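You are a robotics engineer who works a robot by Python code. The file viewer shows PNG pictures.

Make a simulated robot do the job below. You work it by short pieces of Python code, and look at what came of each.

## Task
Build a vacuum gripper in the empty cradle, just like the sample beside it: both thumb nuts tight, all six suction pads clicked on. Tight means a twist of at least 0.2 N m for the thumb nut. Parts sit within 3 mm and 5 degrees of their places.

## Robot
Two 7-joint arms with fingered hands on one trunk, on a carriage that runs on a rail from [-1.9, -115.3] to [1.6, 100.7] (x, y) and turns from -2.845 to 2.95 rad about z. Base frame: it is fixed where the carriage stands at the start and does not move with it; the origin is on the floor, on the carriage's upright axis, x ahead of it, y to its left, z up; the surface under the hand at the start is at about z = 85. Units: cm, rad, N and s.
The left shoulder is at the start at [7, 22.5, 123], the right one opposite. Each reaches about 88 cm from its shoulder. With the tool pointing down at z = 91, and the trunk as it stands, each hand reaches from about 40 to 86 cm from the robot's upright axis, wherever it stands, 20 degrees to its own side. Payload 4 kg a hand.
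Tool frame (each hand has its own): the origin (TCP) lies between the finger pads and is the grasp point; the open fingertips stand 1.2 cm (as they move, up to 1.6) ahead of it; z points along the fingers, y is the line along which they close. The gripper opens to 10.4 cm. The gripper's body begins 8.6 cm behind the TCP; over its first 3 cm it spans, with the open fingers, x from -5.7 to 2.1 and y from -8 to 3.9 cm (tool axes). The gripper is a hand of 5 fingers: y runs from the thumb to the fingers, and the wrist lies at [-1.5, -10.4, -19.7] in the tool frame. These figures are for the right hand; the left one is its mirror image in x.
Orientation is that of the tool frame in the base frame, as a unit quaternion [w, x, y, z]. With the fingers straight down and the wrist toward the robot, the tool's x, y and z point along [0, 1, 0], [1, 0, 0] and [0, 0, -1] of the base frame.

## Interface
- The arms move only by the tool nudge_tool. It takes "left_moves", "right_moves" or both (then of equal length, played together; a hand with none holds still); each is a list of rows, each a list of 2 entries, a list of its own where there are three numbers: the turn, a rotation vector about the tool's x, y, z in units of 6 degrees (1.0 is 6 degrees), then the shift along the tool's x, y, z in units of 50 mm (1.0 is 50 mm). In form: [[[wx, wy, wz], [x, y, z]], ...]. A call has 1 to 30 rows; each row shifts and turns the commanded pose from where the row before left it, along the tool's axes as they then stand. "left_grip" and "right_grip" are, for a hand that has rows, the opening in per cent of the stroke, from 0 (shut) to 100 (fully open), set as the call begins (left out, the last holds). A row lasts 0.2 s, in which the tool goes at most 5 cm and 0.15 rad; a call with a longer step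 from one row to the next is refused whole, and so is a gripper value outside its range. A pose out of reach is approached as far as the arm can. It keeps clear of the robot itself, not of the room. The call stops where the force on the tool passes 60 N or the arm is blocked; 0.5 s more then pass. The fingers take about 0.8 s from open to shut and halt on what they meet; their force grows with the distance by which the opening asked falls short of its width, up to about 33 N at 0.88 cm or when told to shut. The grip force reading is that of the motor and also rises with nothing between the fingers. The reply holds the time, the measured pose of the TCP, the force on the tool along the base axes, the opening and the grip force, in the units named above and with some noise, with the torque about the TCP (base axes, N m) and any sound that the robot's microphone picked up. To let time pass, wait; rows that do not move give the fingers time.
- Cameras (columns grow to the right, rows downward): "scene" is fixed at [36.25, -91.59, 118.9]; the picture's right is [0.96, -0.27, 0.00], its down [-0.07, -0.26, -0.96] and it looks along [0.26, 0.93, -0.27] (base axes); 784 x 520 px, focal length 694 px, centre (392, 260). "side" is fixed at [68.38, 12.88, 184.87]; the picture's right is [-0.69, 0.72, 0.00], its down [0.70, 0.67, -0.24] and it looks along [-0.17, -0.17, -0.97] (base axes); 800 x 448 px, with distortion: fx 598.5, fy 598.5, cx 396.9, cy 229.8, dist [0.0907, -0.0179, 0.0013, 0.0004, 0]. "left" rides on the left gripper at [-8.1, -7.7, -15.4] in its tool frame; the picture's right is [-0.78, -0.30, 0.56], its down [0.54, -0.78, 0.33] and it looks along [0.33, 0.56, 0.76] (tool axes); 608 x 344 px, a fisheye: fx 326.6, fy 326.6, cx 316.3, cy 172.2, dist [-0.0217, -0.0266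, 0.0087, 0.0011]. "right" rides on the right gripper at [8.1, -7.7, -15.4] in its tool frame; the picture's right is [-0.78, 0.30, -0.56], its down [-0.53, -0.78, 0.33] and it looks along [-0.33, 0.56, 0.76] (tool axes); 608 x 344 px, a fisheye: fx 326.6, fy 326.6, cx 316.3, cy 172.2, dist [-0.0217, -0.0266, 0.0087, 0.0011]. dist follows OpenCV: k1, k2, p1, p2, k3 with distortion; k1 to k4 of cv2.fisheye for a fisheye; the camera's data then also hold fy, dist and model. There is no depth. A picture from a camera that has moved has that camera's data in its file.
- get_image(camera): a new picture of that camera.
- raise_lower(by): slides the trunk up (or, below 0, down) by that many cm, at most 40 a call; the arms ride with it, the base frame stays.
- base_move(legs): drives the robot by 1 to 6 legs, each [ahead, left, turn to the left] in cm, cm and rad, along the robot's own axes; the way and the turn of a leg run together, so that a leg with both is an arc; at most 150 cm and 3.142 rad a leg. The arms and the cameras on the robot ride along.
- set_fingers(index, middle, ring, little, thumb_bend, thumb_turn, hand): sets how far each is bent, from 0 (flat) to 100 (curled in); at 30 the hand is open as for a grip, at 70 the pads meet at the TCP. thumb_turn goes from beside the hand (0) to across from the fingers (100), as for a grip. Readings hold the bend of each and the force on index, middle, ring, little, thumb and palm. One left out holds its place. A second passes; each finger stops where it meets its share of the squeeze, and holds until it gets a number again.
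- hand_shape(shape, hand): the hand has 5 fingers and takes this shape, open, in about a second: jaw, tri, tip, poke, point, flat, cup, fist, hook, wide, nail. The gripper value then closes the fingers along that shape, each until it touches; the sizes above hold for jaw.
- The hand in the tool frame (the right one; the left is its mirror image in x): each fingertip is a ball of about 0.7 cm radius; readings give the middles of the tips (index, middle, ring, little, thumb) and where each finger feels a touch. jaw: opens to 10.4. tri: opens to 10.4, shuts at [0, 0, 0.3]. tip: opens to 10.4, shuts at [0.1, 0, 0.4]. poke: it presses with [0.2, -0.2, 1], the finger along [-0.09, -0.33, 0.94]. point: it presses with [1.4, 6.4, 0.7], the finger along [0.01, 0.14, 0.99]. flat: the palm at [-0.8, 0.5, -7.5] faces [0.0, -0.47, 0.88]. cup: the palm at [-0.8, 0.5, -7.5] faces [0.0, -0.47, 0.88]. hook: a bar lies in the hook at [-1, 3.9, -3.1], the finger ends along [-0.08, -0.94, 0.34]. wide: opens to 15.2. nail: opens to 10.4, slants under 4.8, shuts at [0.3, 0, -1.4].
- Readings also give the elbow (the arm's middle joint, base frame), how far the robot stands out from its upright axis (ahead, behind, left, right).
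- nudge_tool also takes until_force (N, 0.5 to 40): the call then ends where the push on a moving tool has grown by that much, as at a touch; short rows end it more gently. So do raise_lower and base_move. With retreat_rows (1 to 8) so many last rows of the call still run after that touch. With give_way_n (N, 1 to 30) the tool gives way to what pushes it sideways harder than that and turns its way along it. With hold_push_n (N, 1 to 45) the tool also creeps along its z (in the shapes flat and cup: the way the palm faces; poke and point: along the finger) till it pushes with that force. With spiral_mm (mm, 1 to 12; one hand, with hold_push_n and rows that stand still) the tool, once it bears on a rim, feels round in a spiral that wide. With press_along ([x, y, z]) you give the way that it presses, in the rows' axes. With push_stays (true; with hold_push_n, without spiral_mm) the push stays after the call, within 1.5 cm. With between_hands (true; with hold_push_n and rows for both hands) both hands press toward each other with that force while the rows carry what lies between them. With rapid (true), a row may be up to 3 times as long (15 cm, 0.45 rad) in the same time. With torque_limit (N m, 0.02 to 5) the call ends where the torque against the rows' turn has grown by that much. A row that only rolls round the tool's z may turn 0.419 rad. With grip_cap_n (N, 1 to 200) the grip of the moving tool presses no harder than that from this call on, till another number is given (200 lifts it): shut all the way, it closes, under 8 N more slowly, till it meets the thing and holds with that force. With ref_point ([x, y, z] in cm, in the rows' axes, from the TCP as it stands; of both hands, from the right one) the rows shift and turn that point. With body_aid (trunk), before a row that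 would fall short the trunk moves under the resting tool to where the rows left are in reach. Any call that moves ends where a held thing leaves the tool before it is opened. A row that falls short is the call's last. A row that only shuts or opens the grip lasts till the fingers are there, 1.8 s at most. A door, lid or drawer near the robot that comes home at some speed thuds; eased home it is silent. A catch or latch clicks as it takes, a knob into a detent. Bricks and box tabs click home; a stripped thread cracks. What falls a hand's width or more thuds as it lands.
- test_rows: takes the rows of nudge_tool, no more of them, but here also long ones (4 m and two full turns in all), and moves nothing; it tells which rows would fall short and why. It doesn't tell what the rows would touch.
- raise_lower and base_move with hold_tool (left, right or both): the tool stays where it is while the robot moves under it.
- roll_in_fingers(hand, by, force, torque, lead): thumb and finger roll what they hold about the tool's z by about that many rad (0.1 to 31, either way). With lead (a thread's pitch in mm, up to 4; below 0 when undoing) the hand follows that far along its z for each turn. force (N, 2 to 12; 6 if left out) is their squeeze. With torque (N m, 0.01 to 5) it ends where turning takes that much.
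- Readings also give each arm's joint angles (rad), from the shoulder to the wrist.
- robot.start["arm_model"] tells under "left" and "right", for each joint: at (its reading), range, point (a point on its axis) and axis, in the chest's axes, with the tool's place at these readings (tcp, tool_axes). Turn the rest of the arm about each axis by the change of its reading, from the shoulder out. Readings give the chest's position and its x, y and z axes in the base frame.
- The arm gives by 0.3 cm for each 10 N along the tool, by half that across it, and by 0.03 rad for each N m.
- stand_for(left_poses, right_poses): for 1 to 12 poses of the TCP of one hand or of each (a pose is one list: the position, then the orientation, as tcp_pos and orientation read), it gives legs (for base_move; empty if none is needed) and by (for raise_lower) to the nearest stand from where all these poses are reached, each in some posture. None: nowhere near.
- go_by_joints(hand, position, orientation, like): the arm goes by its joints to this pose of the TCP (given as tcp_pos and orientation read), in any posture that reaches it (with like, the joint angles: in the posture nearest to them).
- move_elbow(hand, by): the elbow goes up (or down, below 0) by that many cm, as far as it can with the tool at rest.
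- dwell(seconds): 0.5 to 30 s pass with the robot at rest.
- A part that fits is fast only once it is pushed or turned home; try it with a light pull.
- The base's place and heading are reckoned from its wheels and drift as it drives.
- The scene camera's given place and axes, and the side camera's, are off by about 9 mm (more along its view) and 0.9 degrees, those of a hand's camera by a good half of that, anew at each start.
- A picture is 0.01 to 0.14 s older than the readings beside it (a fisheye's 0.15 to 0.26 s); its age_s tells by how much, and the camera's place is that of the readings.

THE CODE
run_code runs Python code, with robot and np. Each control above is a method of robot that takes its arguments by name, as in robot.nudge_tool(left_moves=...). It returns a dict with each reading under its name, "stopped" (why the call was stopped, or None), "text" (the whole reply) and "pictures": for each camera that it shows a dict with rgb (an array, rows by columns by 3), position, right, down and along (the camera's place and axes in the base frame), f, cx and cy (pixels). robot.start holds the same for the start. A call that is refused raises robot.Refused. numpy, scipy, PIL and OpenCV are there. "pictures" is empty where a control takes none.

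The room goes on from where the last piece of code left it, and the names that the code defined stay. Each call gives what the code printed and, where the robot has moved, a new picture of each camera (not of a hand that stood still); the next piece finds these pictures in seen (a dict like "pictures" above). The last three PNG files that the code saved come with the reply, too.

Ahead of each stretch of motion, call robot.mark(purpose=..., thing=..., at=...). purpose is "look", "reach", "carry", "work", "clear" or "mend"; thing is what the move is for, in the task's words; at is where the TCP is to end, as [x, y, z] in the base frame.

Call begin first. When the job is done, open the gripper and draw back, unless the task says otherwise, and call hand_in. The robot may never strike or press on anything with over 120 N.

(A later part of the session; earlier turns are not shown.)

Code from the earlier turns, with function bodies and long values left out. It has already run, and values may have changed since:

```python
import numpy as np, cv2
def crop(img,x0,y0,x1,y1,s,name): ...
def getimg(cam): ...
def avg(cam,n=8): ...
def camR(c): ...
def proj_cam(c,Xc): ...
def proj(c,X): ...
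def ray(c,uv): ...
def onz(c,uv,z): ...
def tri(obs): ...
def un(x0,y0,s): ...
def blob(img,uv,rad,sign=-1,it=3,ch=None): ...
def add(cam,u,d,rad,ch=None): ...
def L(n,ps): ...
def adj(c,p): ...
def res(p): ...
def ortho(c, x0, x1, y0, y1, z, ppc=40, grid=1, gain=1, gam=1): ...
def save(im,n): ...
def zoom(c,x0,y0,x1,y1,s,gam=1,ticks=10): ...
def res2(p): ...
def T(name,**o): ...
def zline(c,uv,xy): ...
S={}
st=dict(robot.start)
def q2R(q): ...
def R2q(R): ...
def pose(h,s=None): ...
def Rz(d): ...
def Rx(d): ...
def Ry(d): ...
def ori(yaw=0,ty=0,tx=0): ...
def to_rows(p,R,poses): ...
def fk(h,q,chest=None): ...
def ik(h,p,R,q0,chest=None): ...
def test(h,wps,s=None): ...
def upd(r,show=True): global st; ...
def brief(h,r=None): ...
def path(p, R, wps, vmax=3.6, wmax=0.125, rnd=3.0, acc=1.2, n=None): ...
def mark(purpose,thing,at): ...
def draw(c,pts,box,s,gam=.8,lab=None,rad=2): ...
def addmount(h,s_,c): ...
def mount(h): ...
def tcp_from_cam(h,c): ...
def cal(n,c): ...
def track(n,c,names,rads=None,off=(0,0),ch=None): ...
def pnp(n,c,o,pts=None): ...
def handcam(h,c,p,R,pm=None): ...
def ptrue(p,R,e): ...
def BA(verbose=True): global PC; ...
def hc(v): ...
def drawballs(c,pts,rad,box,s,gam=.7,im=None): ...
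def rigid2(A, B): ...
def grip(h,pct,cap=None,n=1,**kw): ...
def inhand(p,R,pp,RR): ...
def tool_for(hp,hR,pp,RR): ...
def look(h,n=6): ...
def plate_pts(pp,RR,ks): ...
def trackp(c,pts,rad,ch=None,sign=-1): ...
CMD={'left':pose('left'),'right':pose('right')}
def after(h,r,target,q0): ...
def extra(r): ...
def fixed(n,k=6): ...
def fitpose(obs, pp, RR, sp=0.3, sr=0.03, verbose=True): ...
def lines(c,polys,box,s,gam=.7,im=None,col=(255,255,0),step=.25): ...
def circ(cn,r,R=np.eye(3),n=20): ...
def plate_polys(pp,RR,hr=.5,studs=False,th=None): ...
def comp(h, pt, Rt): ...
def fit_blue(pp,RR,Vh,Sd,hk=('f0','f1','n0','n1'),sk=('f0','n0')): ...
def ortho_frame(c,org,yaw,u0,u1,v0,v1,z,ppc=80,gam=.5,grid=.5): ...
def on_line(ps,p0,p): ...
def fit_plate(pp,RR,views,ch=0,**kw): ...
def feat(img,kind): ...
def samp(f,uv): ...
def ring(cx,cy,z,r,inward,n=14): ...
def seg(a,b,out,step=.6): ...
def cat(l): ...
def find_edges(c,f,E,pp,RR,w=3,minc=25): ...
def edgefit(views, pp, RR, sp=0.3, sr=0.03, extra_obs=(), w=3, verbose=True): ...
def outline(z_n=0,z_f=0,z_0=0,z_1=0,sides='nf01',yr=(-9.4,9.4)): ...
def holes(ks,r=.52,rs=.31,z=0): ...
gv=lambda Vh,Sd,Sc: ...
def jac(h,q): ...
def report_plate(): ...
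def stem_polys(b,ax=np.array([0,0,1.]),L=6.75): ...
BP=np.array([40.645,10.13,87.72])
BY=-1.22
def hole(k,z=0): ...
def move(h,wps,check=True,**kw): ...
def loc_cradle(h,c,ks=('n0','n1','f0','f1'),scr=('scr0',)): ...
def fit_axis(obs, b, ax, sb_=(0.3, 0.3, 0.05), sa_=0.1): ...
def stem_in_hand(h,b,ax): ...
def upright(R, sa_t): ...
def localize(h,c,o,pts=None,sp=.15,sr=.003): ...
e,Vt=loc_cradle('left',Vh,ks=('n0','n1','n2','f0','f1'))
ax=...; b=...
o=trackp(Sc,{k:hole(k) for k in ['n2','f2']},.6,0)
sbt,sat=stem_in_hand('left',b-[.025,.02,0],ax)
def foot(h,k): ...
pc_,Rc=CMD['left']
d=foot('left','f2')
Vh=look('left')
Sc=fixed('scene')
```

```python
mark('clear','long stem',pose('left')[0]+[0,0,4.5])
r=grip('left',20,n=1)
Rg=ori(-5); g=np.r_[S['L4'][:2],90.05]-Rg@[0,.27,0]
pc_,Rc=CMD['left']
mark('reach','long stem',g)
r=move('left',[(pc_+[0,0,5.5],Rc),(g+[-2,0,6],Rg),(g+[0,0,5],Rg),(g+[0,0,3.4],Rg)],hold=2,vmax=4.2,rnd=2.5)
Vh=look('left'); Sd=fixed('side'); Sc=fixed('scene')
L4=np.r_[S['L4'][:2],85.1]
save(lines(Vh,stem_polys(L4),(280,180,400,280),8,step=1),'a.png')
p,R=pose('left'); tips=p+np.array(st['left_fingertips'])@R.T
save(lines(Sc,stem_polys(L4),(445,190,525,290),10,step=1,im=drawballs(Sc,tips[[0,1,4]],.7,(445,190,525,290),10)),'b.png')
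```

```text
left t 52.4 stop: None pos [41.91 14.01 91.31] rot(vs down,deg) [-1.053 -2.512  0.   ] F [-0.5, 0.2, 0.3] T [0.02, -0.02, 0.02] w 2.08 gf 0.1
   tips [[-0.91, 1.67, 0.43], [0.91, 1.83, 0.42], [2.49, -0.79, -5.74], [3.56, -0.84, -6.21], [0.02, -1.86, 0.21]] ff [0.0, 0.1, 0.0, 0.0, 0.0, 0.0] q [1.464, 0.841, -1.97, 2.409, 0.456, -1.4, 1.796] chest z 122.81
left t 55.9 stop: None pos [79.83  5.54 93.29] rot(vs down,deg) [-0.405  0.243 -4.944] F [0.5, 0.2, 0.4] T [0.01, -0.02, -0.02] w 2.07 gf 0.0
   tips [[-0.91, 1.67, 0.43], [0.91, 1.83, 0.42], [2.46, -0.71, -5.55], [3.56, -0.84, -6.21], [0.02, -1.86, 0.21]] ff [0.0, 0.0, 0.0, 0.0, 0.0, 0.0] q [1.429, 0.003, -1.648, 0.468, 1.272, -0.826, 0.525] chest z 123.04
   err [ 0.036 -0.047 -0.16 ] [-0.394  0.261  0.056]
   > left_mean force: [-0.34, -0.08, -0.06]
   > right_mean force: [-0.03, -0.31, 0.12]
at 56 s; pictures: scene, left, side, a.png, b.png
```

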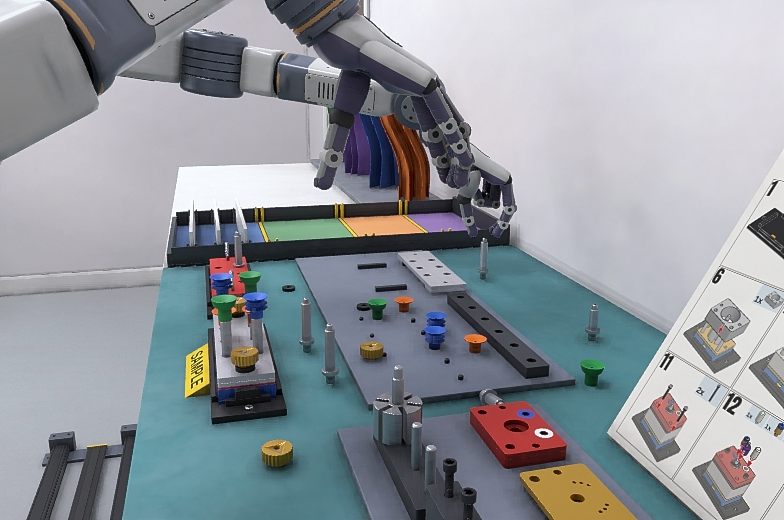

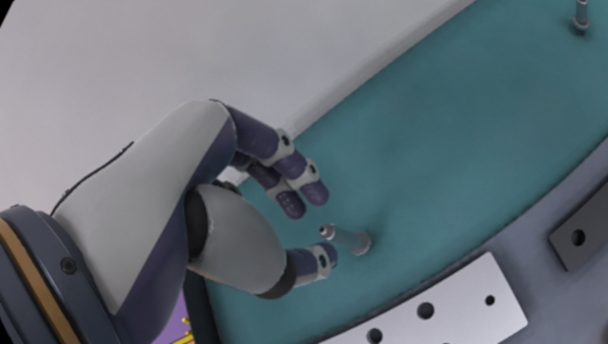

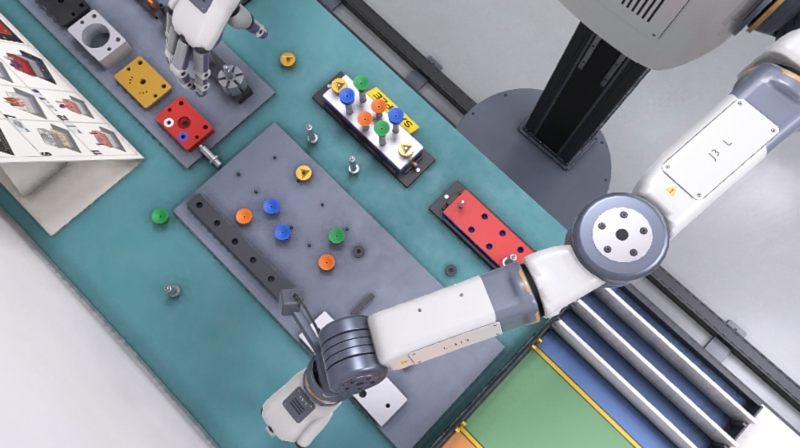

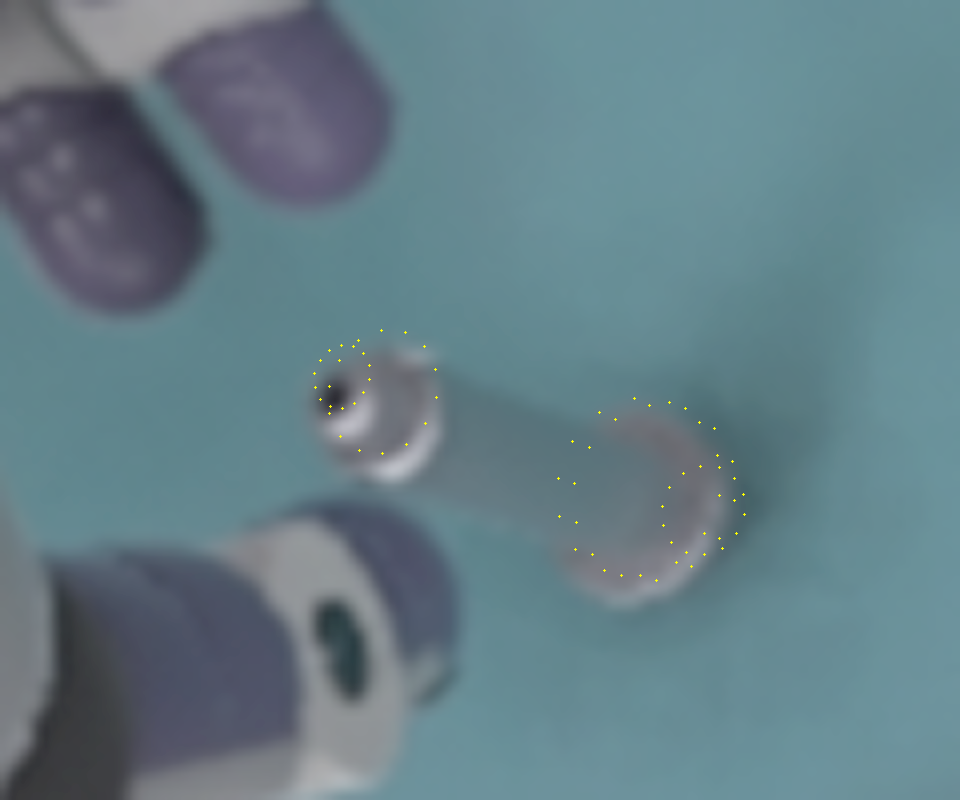

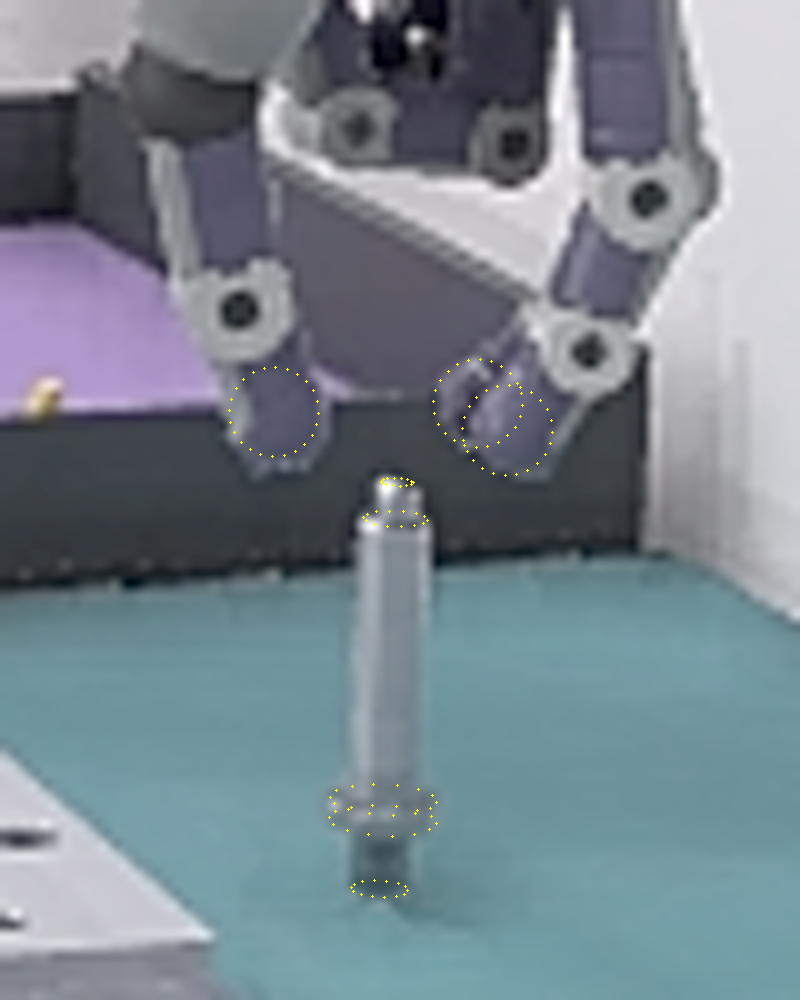

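```python
uv=blob(Vh['rgb'],un(280,180,8)(333,396),3.5); t=onz(Vh,uv,91.93); print(t)
b0=np.r_[t[:2],85.15]; SB0,SA0=np.array([-.03,.05,4.9]),np.array([0,.045,-.999])
Rg=upright(ori(-5),SA0); g=b0-Rg@SB0
r=move('left',[comp('left',g,Rg)],vmax=1.2,acc=.5,hold=1)
print(pose('left')[0]-g)
r=grip('left',0,cap=6,n=2); print(st.get('left_touch'))
Vh=look('left'); Sc=fixed('scene'); p,R=pose('left')
save(lines(Vh,stem_polys(p+R@SB0,R@SA0),(270,180,390,280),8,step=1),'a.png')
save(lines(Sc,stem_polys(L4),(445,190,525,290),10,step=1),'b.png')
```

```text
[79.932  5.657 91.93 ]
left t 57.6 stop: None pos [79.61  5.77 90.02] rot(vs down,deg) [ 0.162 -2.431 -4.943] F [0.3, -0.4, -0.6] T [-0.02, 0.01, -0.02] w 2.07 gf 0.1
   tips [[-0.91, 1.67, 0.43], [0.91, 1.83, 0.42], [2.46, -0.71, -5.55], [3.56, -0.84, -6.21], [0.02, -1.86, 0.21]] ff [0.0, 0.0, 0.1, 0.0, 0.0, 0.0] q [1.407, 0.037, -1.759, 0.548, 1.239, -0.733, 0.653] chest z 122.67
   err [-0.019  0.012 -0.183] [-0.115  0.395  0.119]
[-0.055  0.059 -0.023]
left t 59.3 stop: None pos [79.62  5.76 90.03] rot(vs down,deg) [ 0.162 -2.431 -4.943] F [-0.7, 0.1, 0.0] T [0.02, -0.01, -0.01] w 0.13 gf 6.2
   tips [[-0.76, 0.76, 0.4], [0.94, 0.99, 0.39], [2.54, -0.71, -6.22], [3.57, -0.67, -6.81], [0.01, -0.91, 0.36]] ff [4.3, 5.1, 0.0, 0.0, 5.8, 0.1] q [1.407, 0.037, -1.758, 0.548, 1.239, -0.733, 0.653] chest z 122.67
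[[-0.34, 0.51, 0.38], [0.52, 0.59, 0.4], None, None, [0.1, -0.3, 0.28]]
at 59 s; pictures: scene, left, side, a.png, b.png
```

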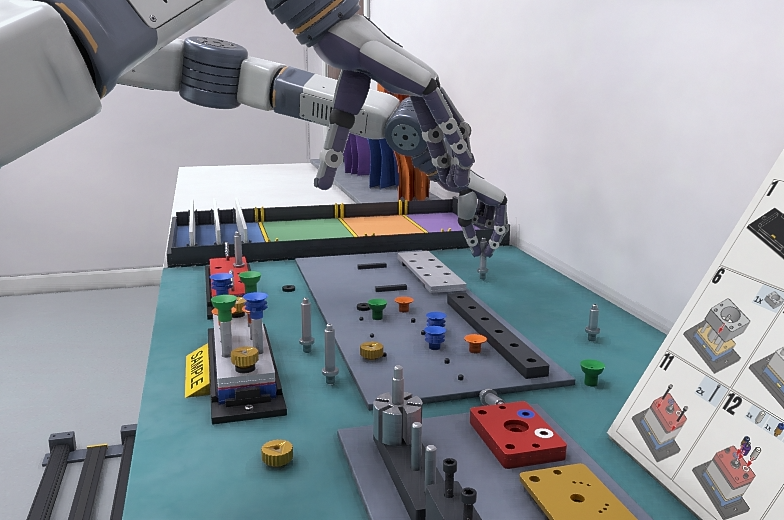

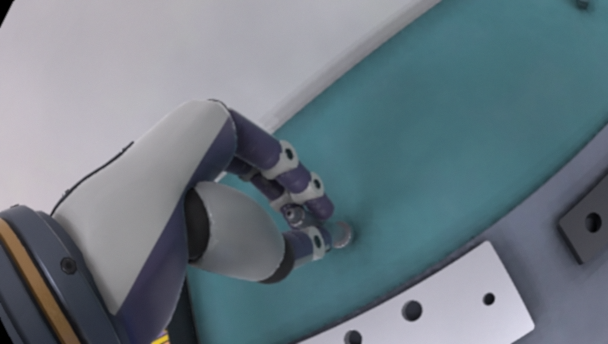

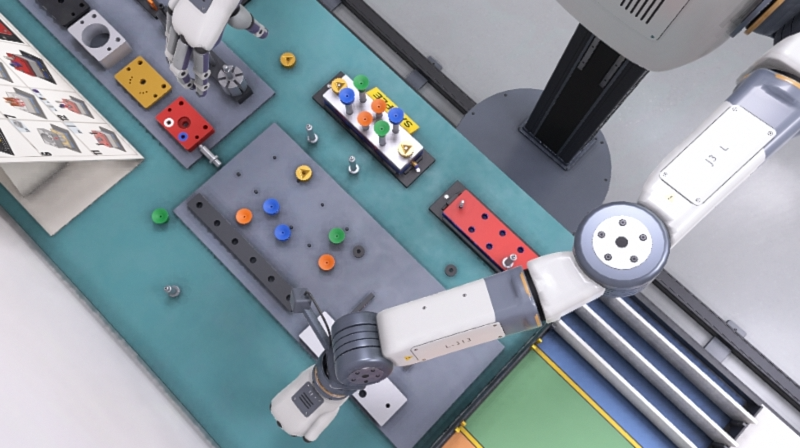

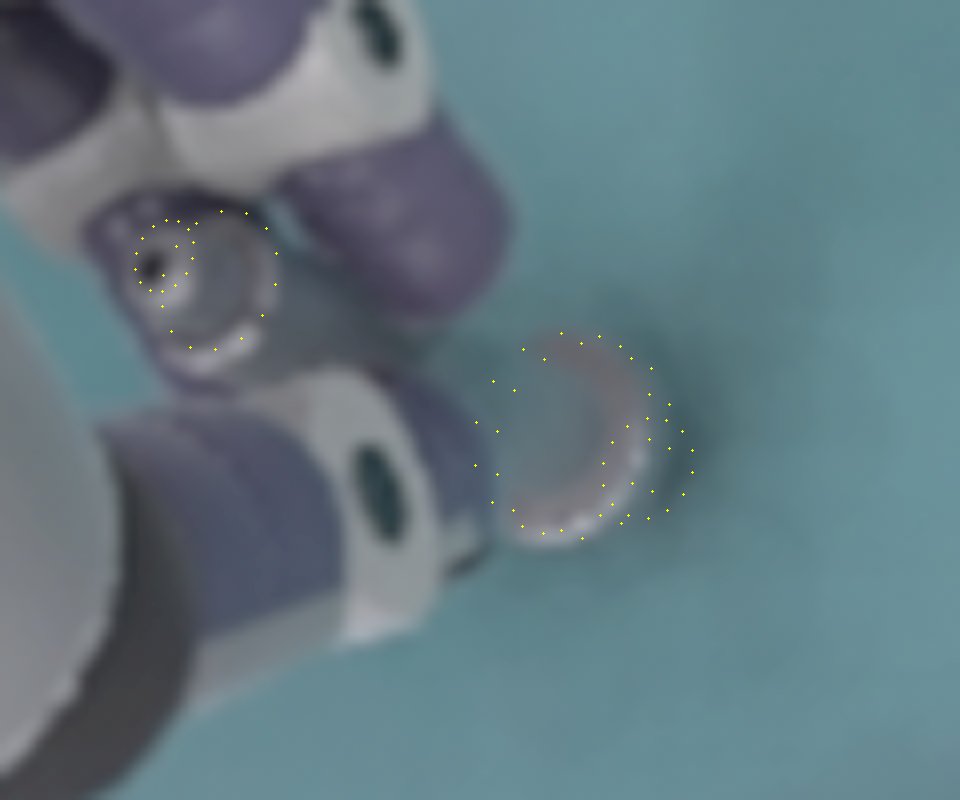

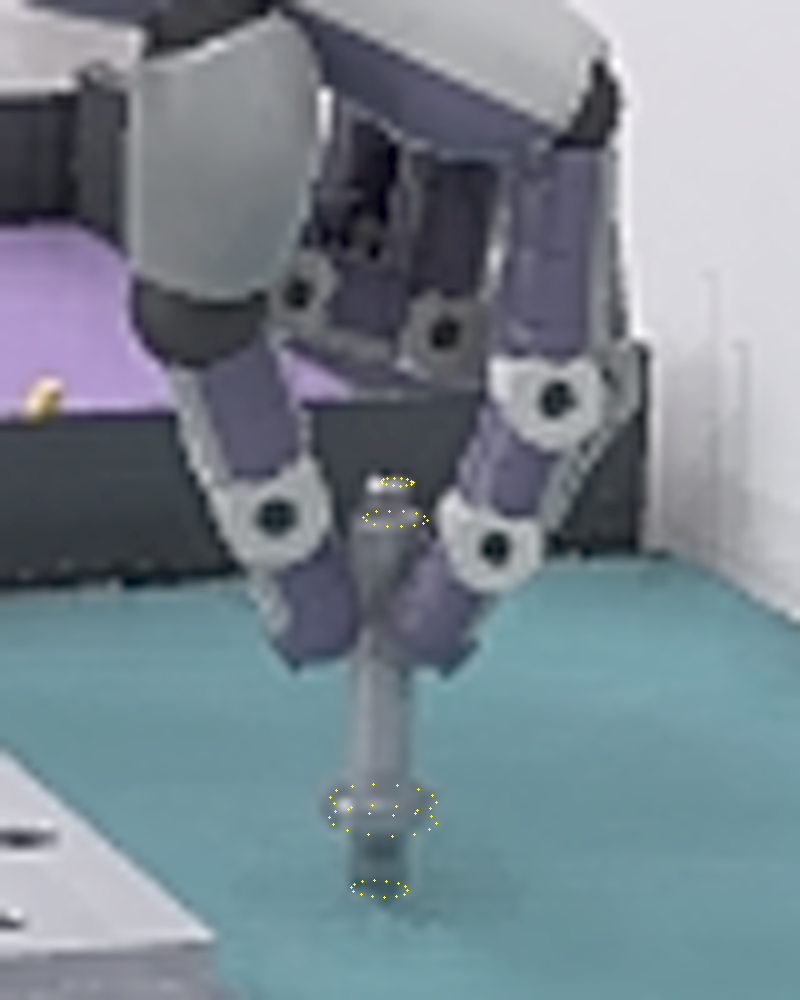

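```python
zh=un(270,180,8)
b,ax=fit_axis([(Vh,6.75,zh(152,267),.4),(Vh,1.45,zh(553,440),.7)],b0,[0,0,1],sb_=(.3,.3,.02))
sbt,sat=stem_in_hand('left',b,ax); print(sbt,sat)
Rt=upright(ori(-5),sat); tgt=hole('f0')-Rt@sbt
mark('carry','long stem',tgt-[0,0,1.15])
pc_,Rc=CMD['left']
r=move('left',[(pc_+[0,0,4.6],Rc),(tgt+[2,0,2.3],Rt),(tgt+[0,0,1.8],Rt),(tgt+[0,0,.55],Rt)],hold=2,vmax=3.6,acc=.7,rnd=1.5)
Vh=look('left'); Sd=fixed('side'); Sc=fixed('scene'); p,R=pose('left'); b,ax=p+R@sbt,R@sat
save(lines(Vh,stem_polys(b,ax)+plate_polys(BP,Rz(BY)),(270,120,480,300),6,step=1),'a.png')
save(lines(Sc,stem_polys(b,ax),(200,205,280,295),11,step=1),'b.png')
```

```text
stem bottom [79.869  5.835 85.15 ] lean x,y (deg) [-0.045 -0.232] res [-0.   0.   0.1 -0.1]
[0.073 0.036 4.886] [ 0.001  0.042 -0.999]
left t 63.5 stop: None pos [42.05  6.   93.15] rot(vs down,deg) [-0.405 -2.188 -4.943] F [-0.7, 0.0, 0.0] T [-0.01, -0.03, 0.0] w 0.09 gf 5.6
   tips [[-1.07, 0.67, 0.44], [0.94, 0.99, 0.39], [2.49, -0.43, -6.56], [3.69, -0.64, -7.05], [0.07, -0.83, 0.31]] ff [2.8, 4.7, 0.1, 0.0, 5.6, 0.0] q [1.52, 0.562, -1.922, 2.337, 0.595, -1.482, 1.848] chest z 122.72
   err [ 0.136 -0.042 -0.   ] [-0.324  0.222  0.049]
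   > left_mean force: [0.3, -0.05, -0.7]
   > right_mean force: [-0.26, 0.08, 0.37]
at 64 s; pictures: scene, left, side, a.png, b.png
```

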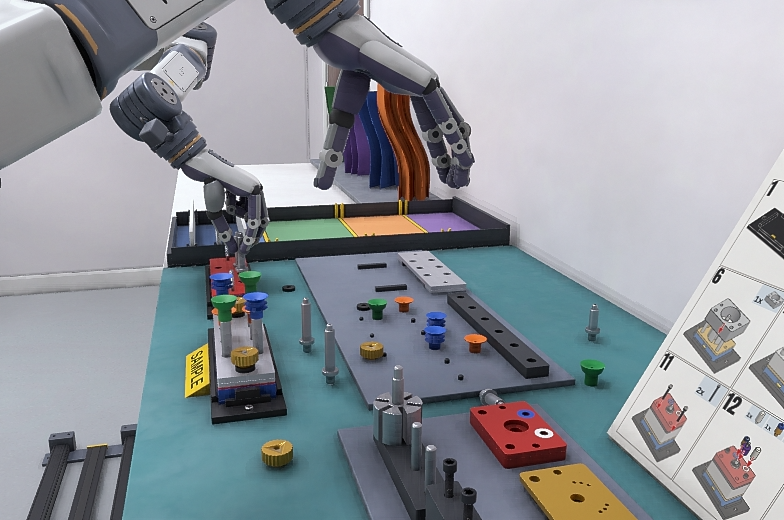

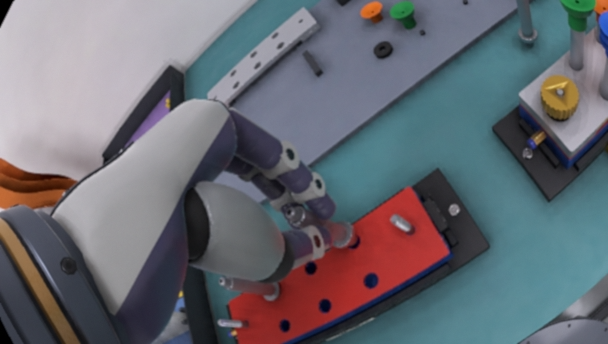

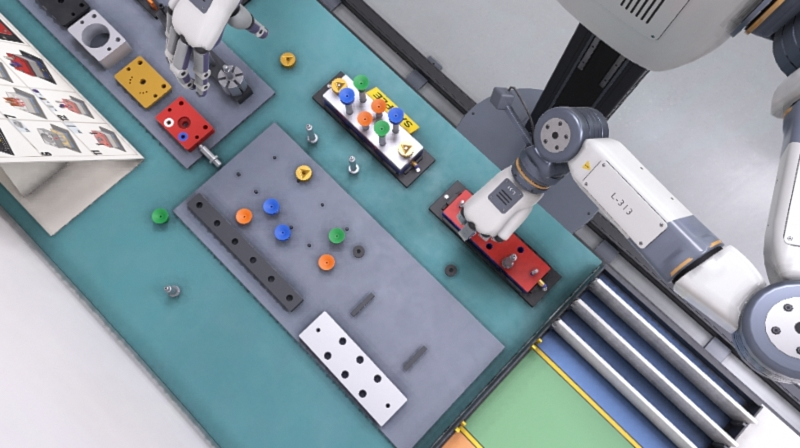

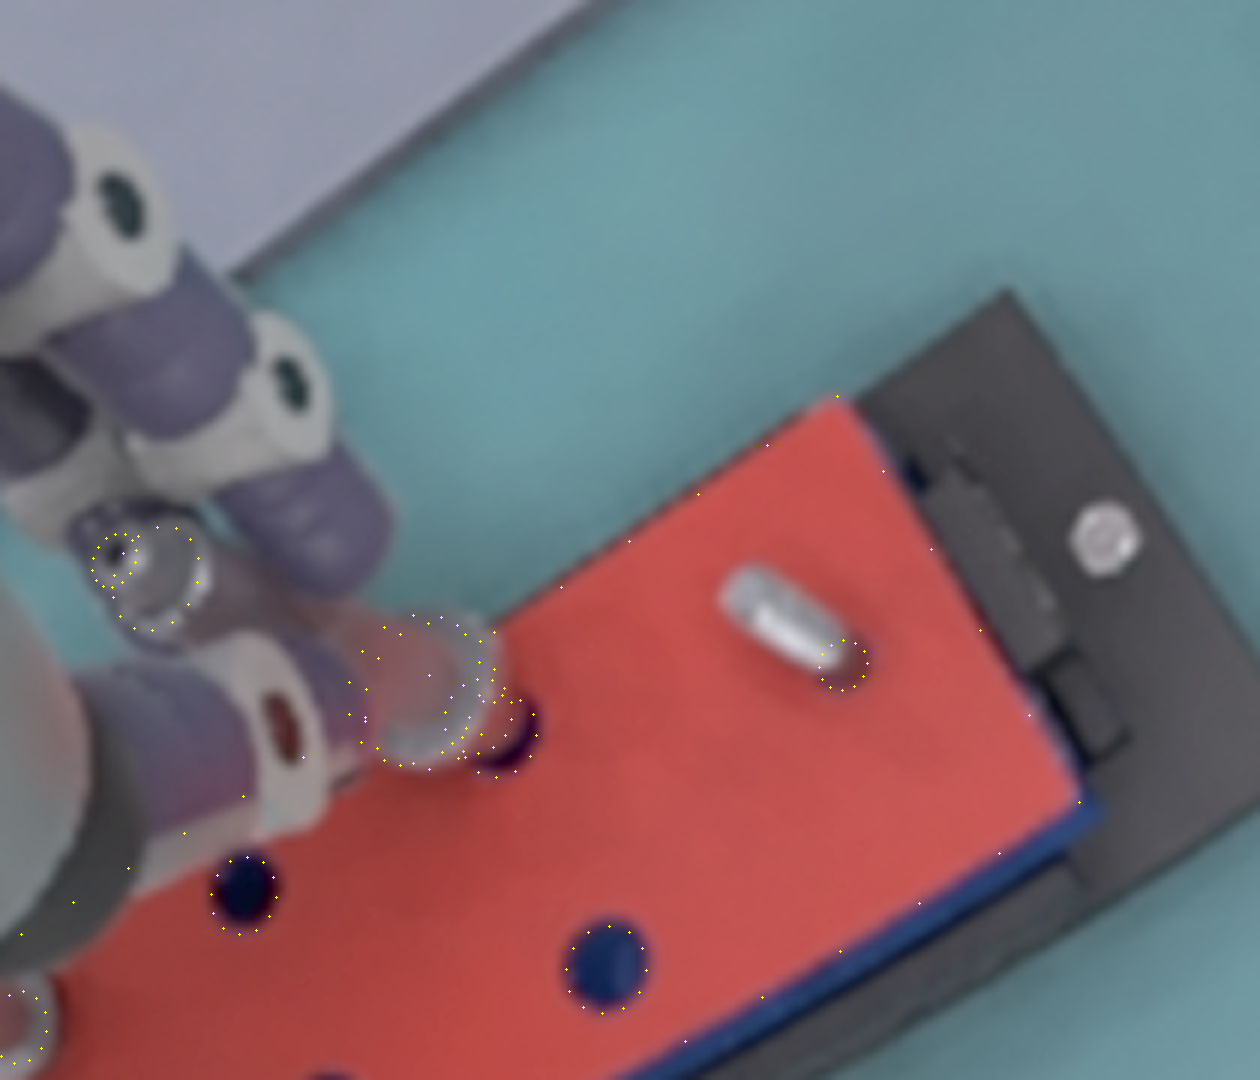

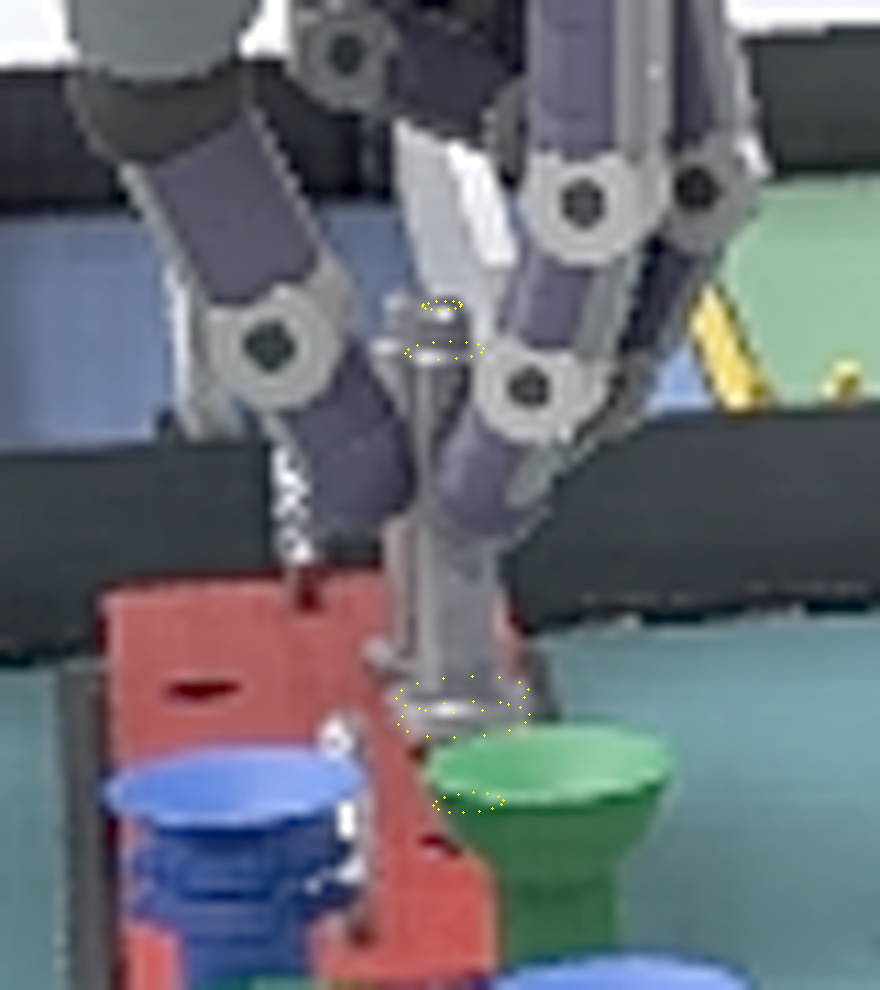

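```python
e,Vt=loc_cradle('left',Vh,ks=('n0','n1','n2','f1'))
pT,RT=ptrue(p,R,e); zh=un(270,120,6); zs_=un(200,205,11)
b,ax=fit_axis([(Vt,6.75,zh(116,553),.4),(Vt,1.45,zh(427,689),.7),(Sc,1.33,zs_(461,708),.5)],pT+RT@sbt,RT@sat)
sbt,sat=stem_in_hand('left',b,ax)
d=foot('left','f0'); pc_,Rc=CMD['left']
r=move('left',[(pc_-[d[0]*.8,d[1]*.8,d[2]-.12],Rc)],vmax=.15,acc=.1,hold=2)
d=foot('left','f0')
Vh=look('left'); e2,Vt=loc_cradle('left',Vh,ks=('n0','n1','n2','f1')); print('by camera',d+(e2-e)[:3]+np.cross((e2-e)[3:],[0,0,-4.9]))
```

```text
loc e [-0.055  0.047 -0.005] [-0.008 -0.01   0.326] res [0.1 0.1 0.2 0.1 0.2]
stem bottom [42.159  5.937 88.254] lean x,y (deg) [1.242 1.172] res [ 0.   0.  -0.5 -0.5 -0.9  0.2]
foot - hole [-0.001 -0.16   0.534] lean [1.241 1.171]
left t 65.0 stop: None pos [41.9   6.12 92.72] rot(vs down,deg) [-0.405 -2.188 -4.943] F [-0.3, -0.6, -0.6] T [-0.02, -0.01, 0.0] w 0.01 gf 6.4
   tips [[-0.97, 0.82, 0.39], [0.92, 0.81, 0.4], [2.49, -0.43, -6.56], [3.69, -0.64, -7.05], [0.07, -0.83, 0.31]] ff [3.3, 3.8, 0.0, 0.0, 5.5, 0.1] q [1.511, 0.565, -1.929, 2.334, 0.581, -1.478, 1.848] chest z 122.72
   err [-0.014 -0.05  -0.017] [-0.324  0.222  0.049]
   > left_mean force: [-0.17, 0.2, -0.76]
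   > right_mean force: [0.47, -0.07, -0.1]
foot - hole [-0.151 -0.04   0.104] lean [1.241 1.171]
loc e [0.067 0.033 0.008] [-0.007 -0.042  0.269] res [0.1 0.1 0.1 0.1 0.2]
by camera [-0.026 -0.053  0.117]
at 65 s; pictures: scene, left, side
```

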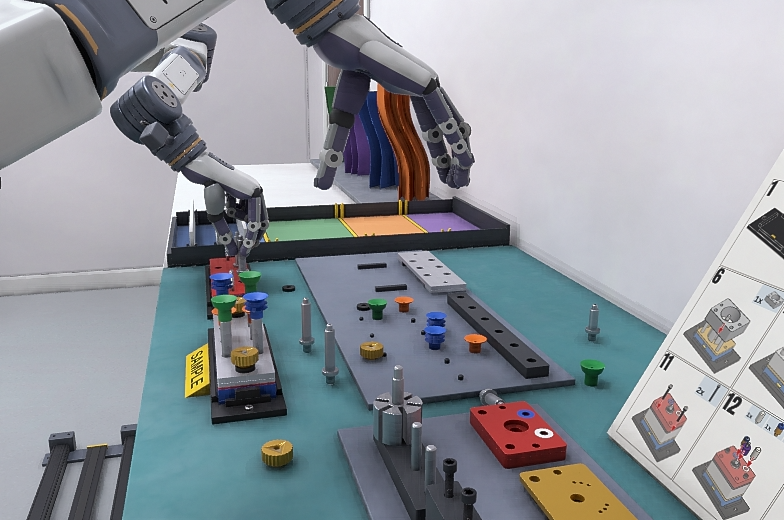

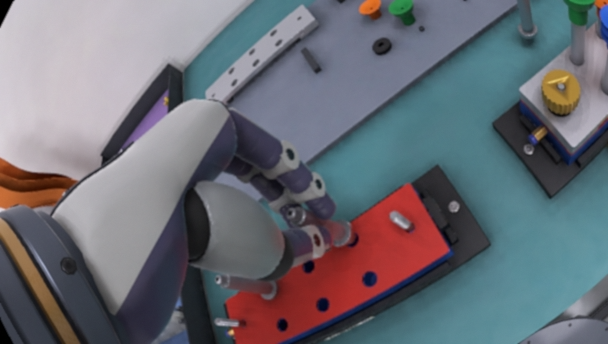

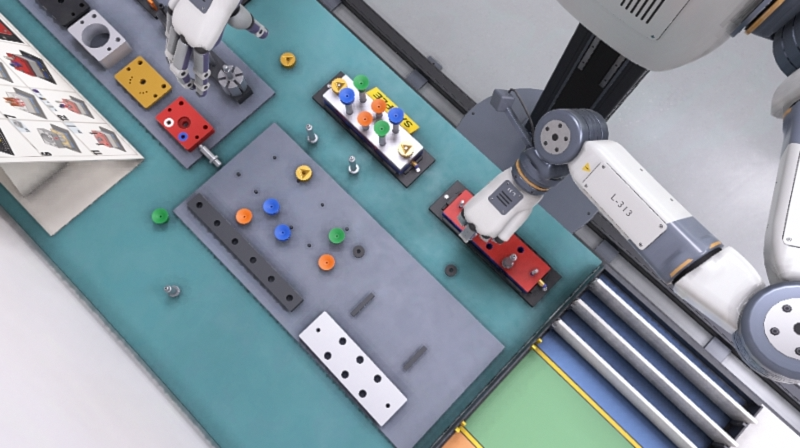

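```python
pc_,Rc=CMD['left']
r=move('left',[(pc_+[.02,.04,-.1],Rc),(pc_+[.02,.0,-1.45],Rc)],vmax=.25,acc=.1,rnd=.05,until_force=3,hold=1)
print(CMD['left'][0]-pc_)
Vh=look('left'); Sc=fixed('scene'); e2,Vt=loc_cradle('left',Vh,ks=('n0','n1','n2'))
save(lines(Vt,stem_polys(hole('f0',-1.15)),(280,180,380,270),10,step=1),'a.png')
```

```text
left t 67.2 stop: None pos [42.01  6.02 91.42] rot(vs down,deg) [-0.405 -2.188 -4.943] F [-0.9, -0.7, 2.0] T [-0.01, 0.0, -0.01] w 0.02 gf 6.3
   tips [[-0.97, 0.82, 0.39], [0.92, 0.81, 0.4], [2.49, -0.43, -6.56], [3.69, -0.64, -7.05], [0.04, -0.75, 0.3]] ff [3.8, 3.8, 0.0, 0.0, 5.7, 0.1] q [1.484, 0.557, -1.962, 2.311, 0.532, -1.461, 1.866] chest z 123.06
   err [ 0.076 -0.15   0.133] [-0.324  0.222  0.049]
[ 0.02  0.   -1.45]
loc e [-0.067  0.081 -0.005] [-0.015 -0.045  0.234] res [0.2 0.1 0.1 0.2]
at 67 s; pictures: scene, left, side, a.png
```

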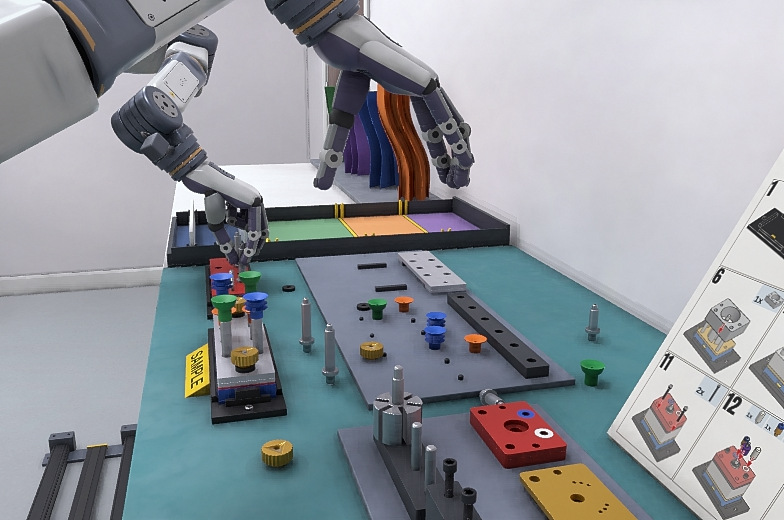

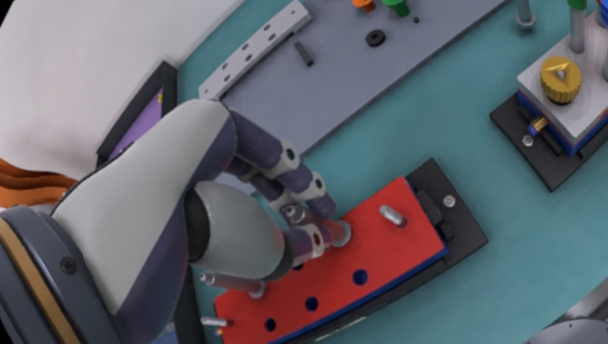

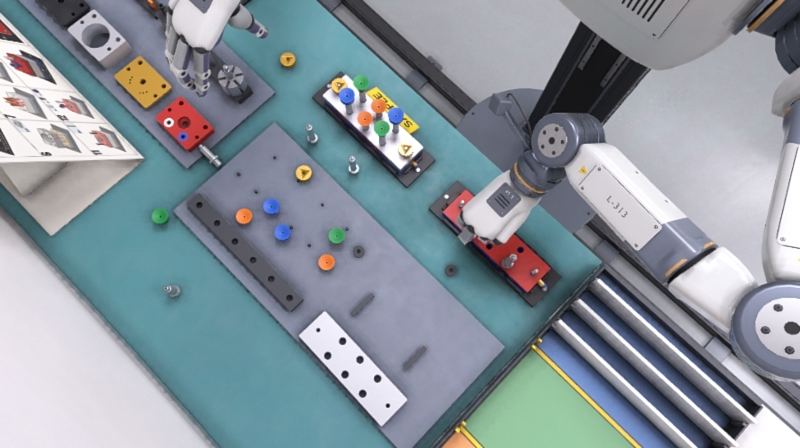

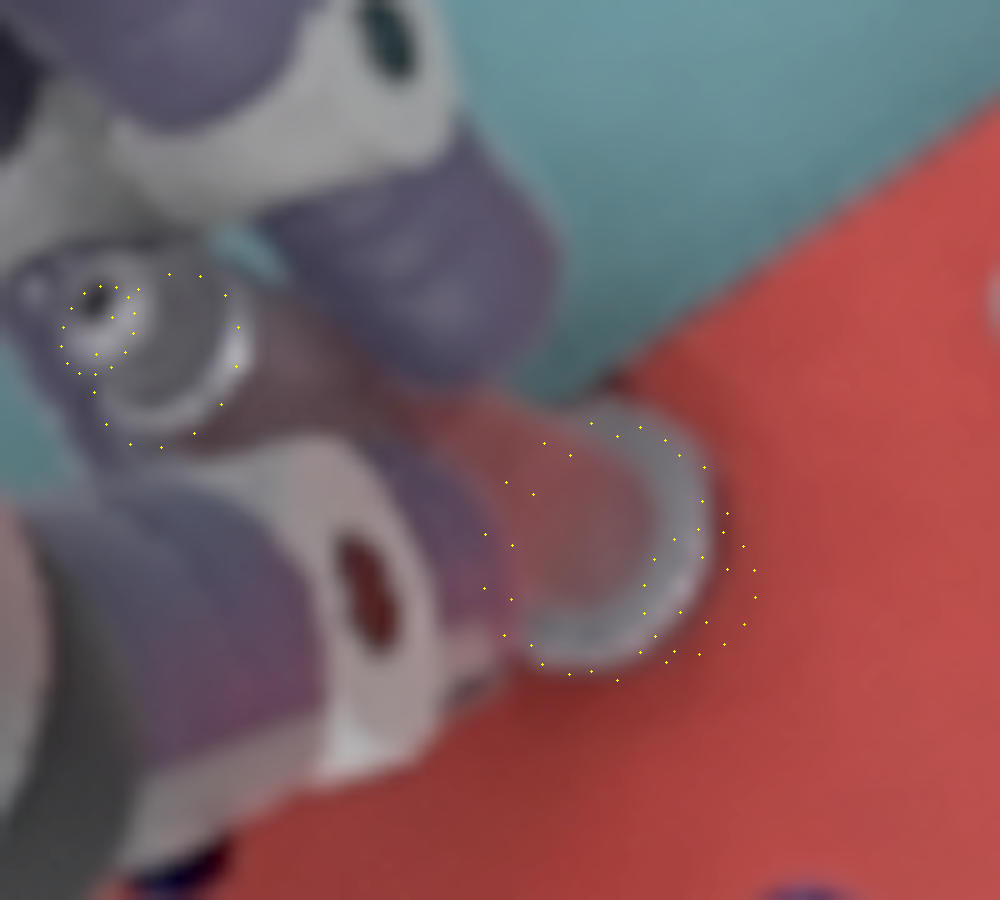

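```python
mark('clear','long stem',[58,28,101])
r=grip('left',20,n=1)
pc_,Rc=CMD['left']
r=move('left',[(pc_+[0,0,6.5],Rc),(np.array([58,28,101.]),ori(0))],vmax=4.2,rnd=2.5)
Vr=look('right',10); Sd=fixed('side',10); Sc=fixed('scene',10)
save(zoom(Sd,150,90,235,175,13,.8),'a.png')
save(zoom(Vr,228,185,340,280,11,.7),'b.png')
save(zoom(Sc,455,375,580,480,10,.8),'c.png')
```

```text
left t 68.2 stop: None pos [42.03  6.04 91.37] rot(vs down,deg) [-0.405 -2.188 -4.943] F [0.0, -0.7, 0.6] T [-0.01, -0.03, 0.0] w 2.1 gf 0.1
   tips [[-0.9, 1.74, 0.39], [0.9, 1.75, 0.38], [2.51, -0.62, -5.63], [3.63, -0.79, -6.26], [-0.04, -1.87, 0.29]] ff [0.0, 0.1, 0.0, 0.0, 0.0, 0.0] q [1.482, 0.557, -1.962, 2.311, 0.531, -1.461, 1.866] chest z 123.06
left t 71.0 stop: None pos [ 57.96  27.95 100.84] rot(vs down,deg) [-0.243  0.081 -0.162] F [-0.6, -0.9, -0.2] T [-0.02, 0.0, 0.0] w 2.11 gf 0.0
   tips [[-0.9, 1.74, 0.39], [0.77, 1.85, 0.39], [2.51, -0.62, -5.63], [3.63, -0.79, -6.26], [-0.04, -1.87, 0.29]] ff [0.0, 0.1, 0.0, 0.0, 0.1, 0.0] q [1.751, 1.073, -1.861, 1.913, 1.068, -1.014, 1.018] chest z 122.73
   err [-0.04 -0.05 -0.16] [-0.243  0.081 -0.162]
at 71 s; pictures: scene, left, side, a.png, b.png, c.png
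```

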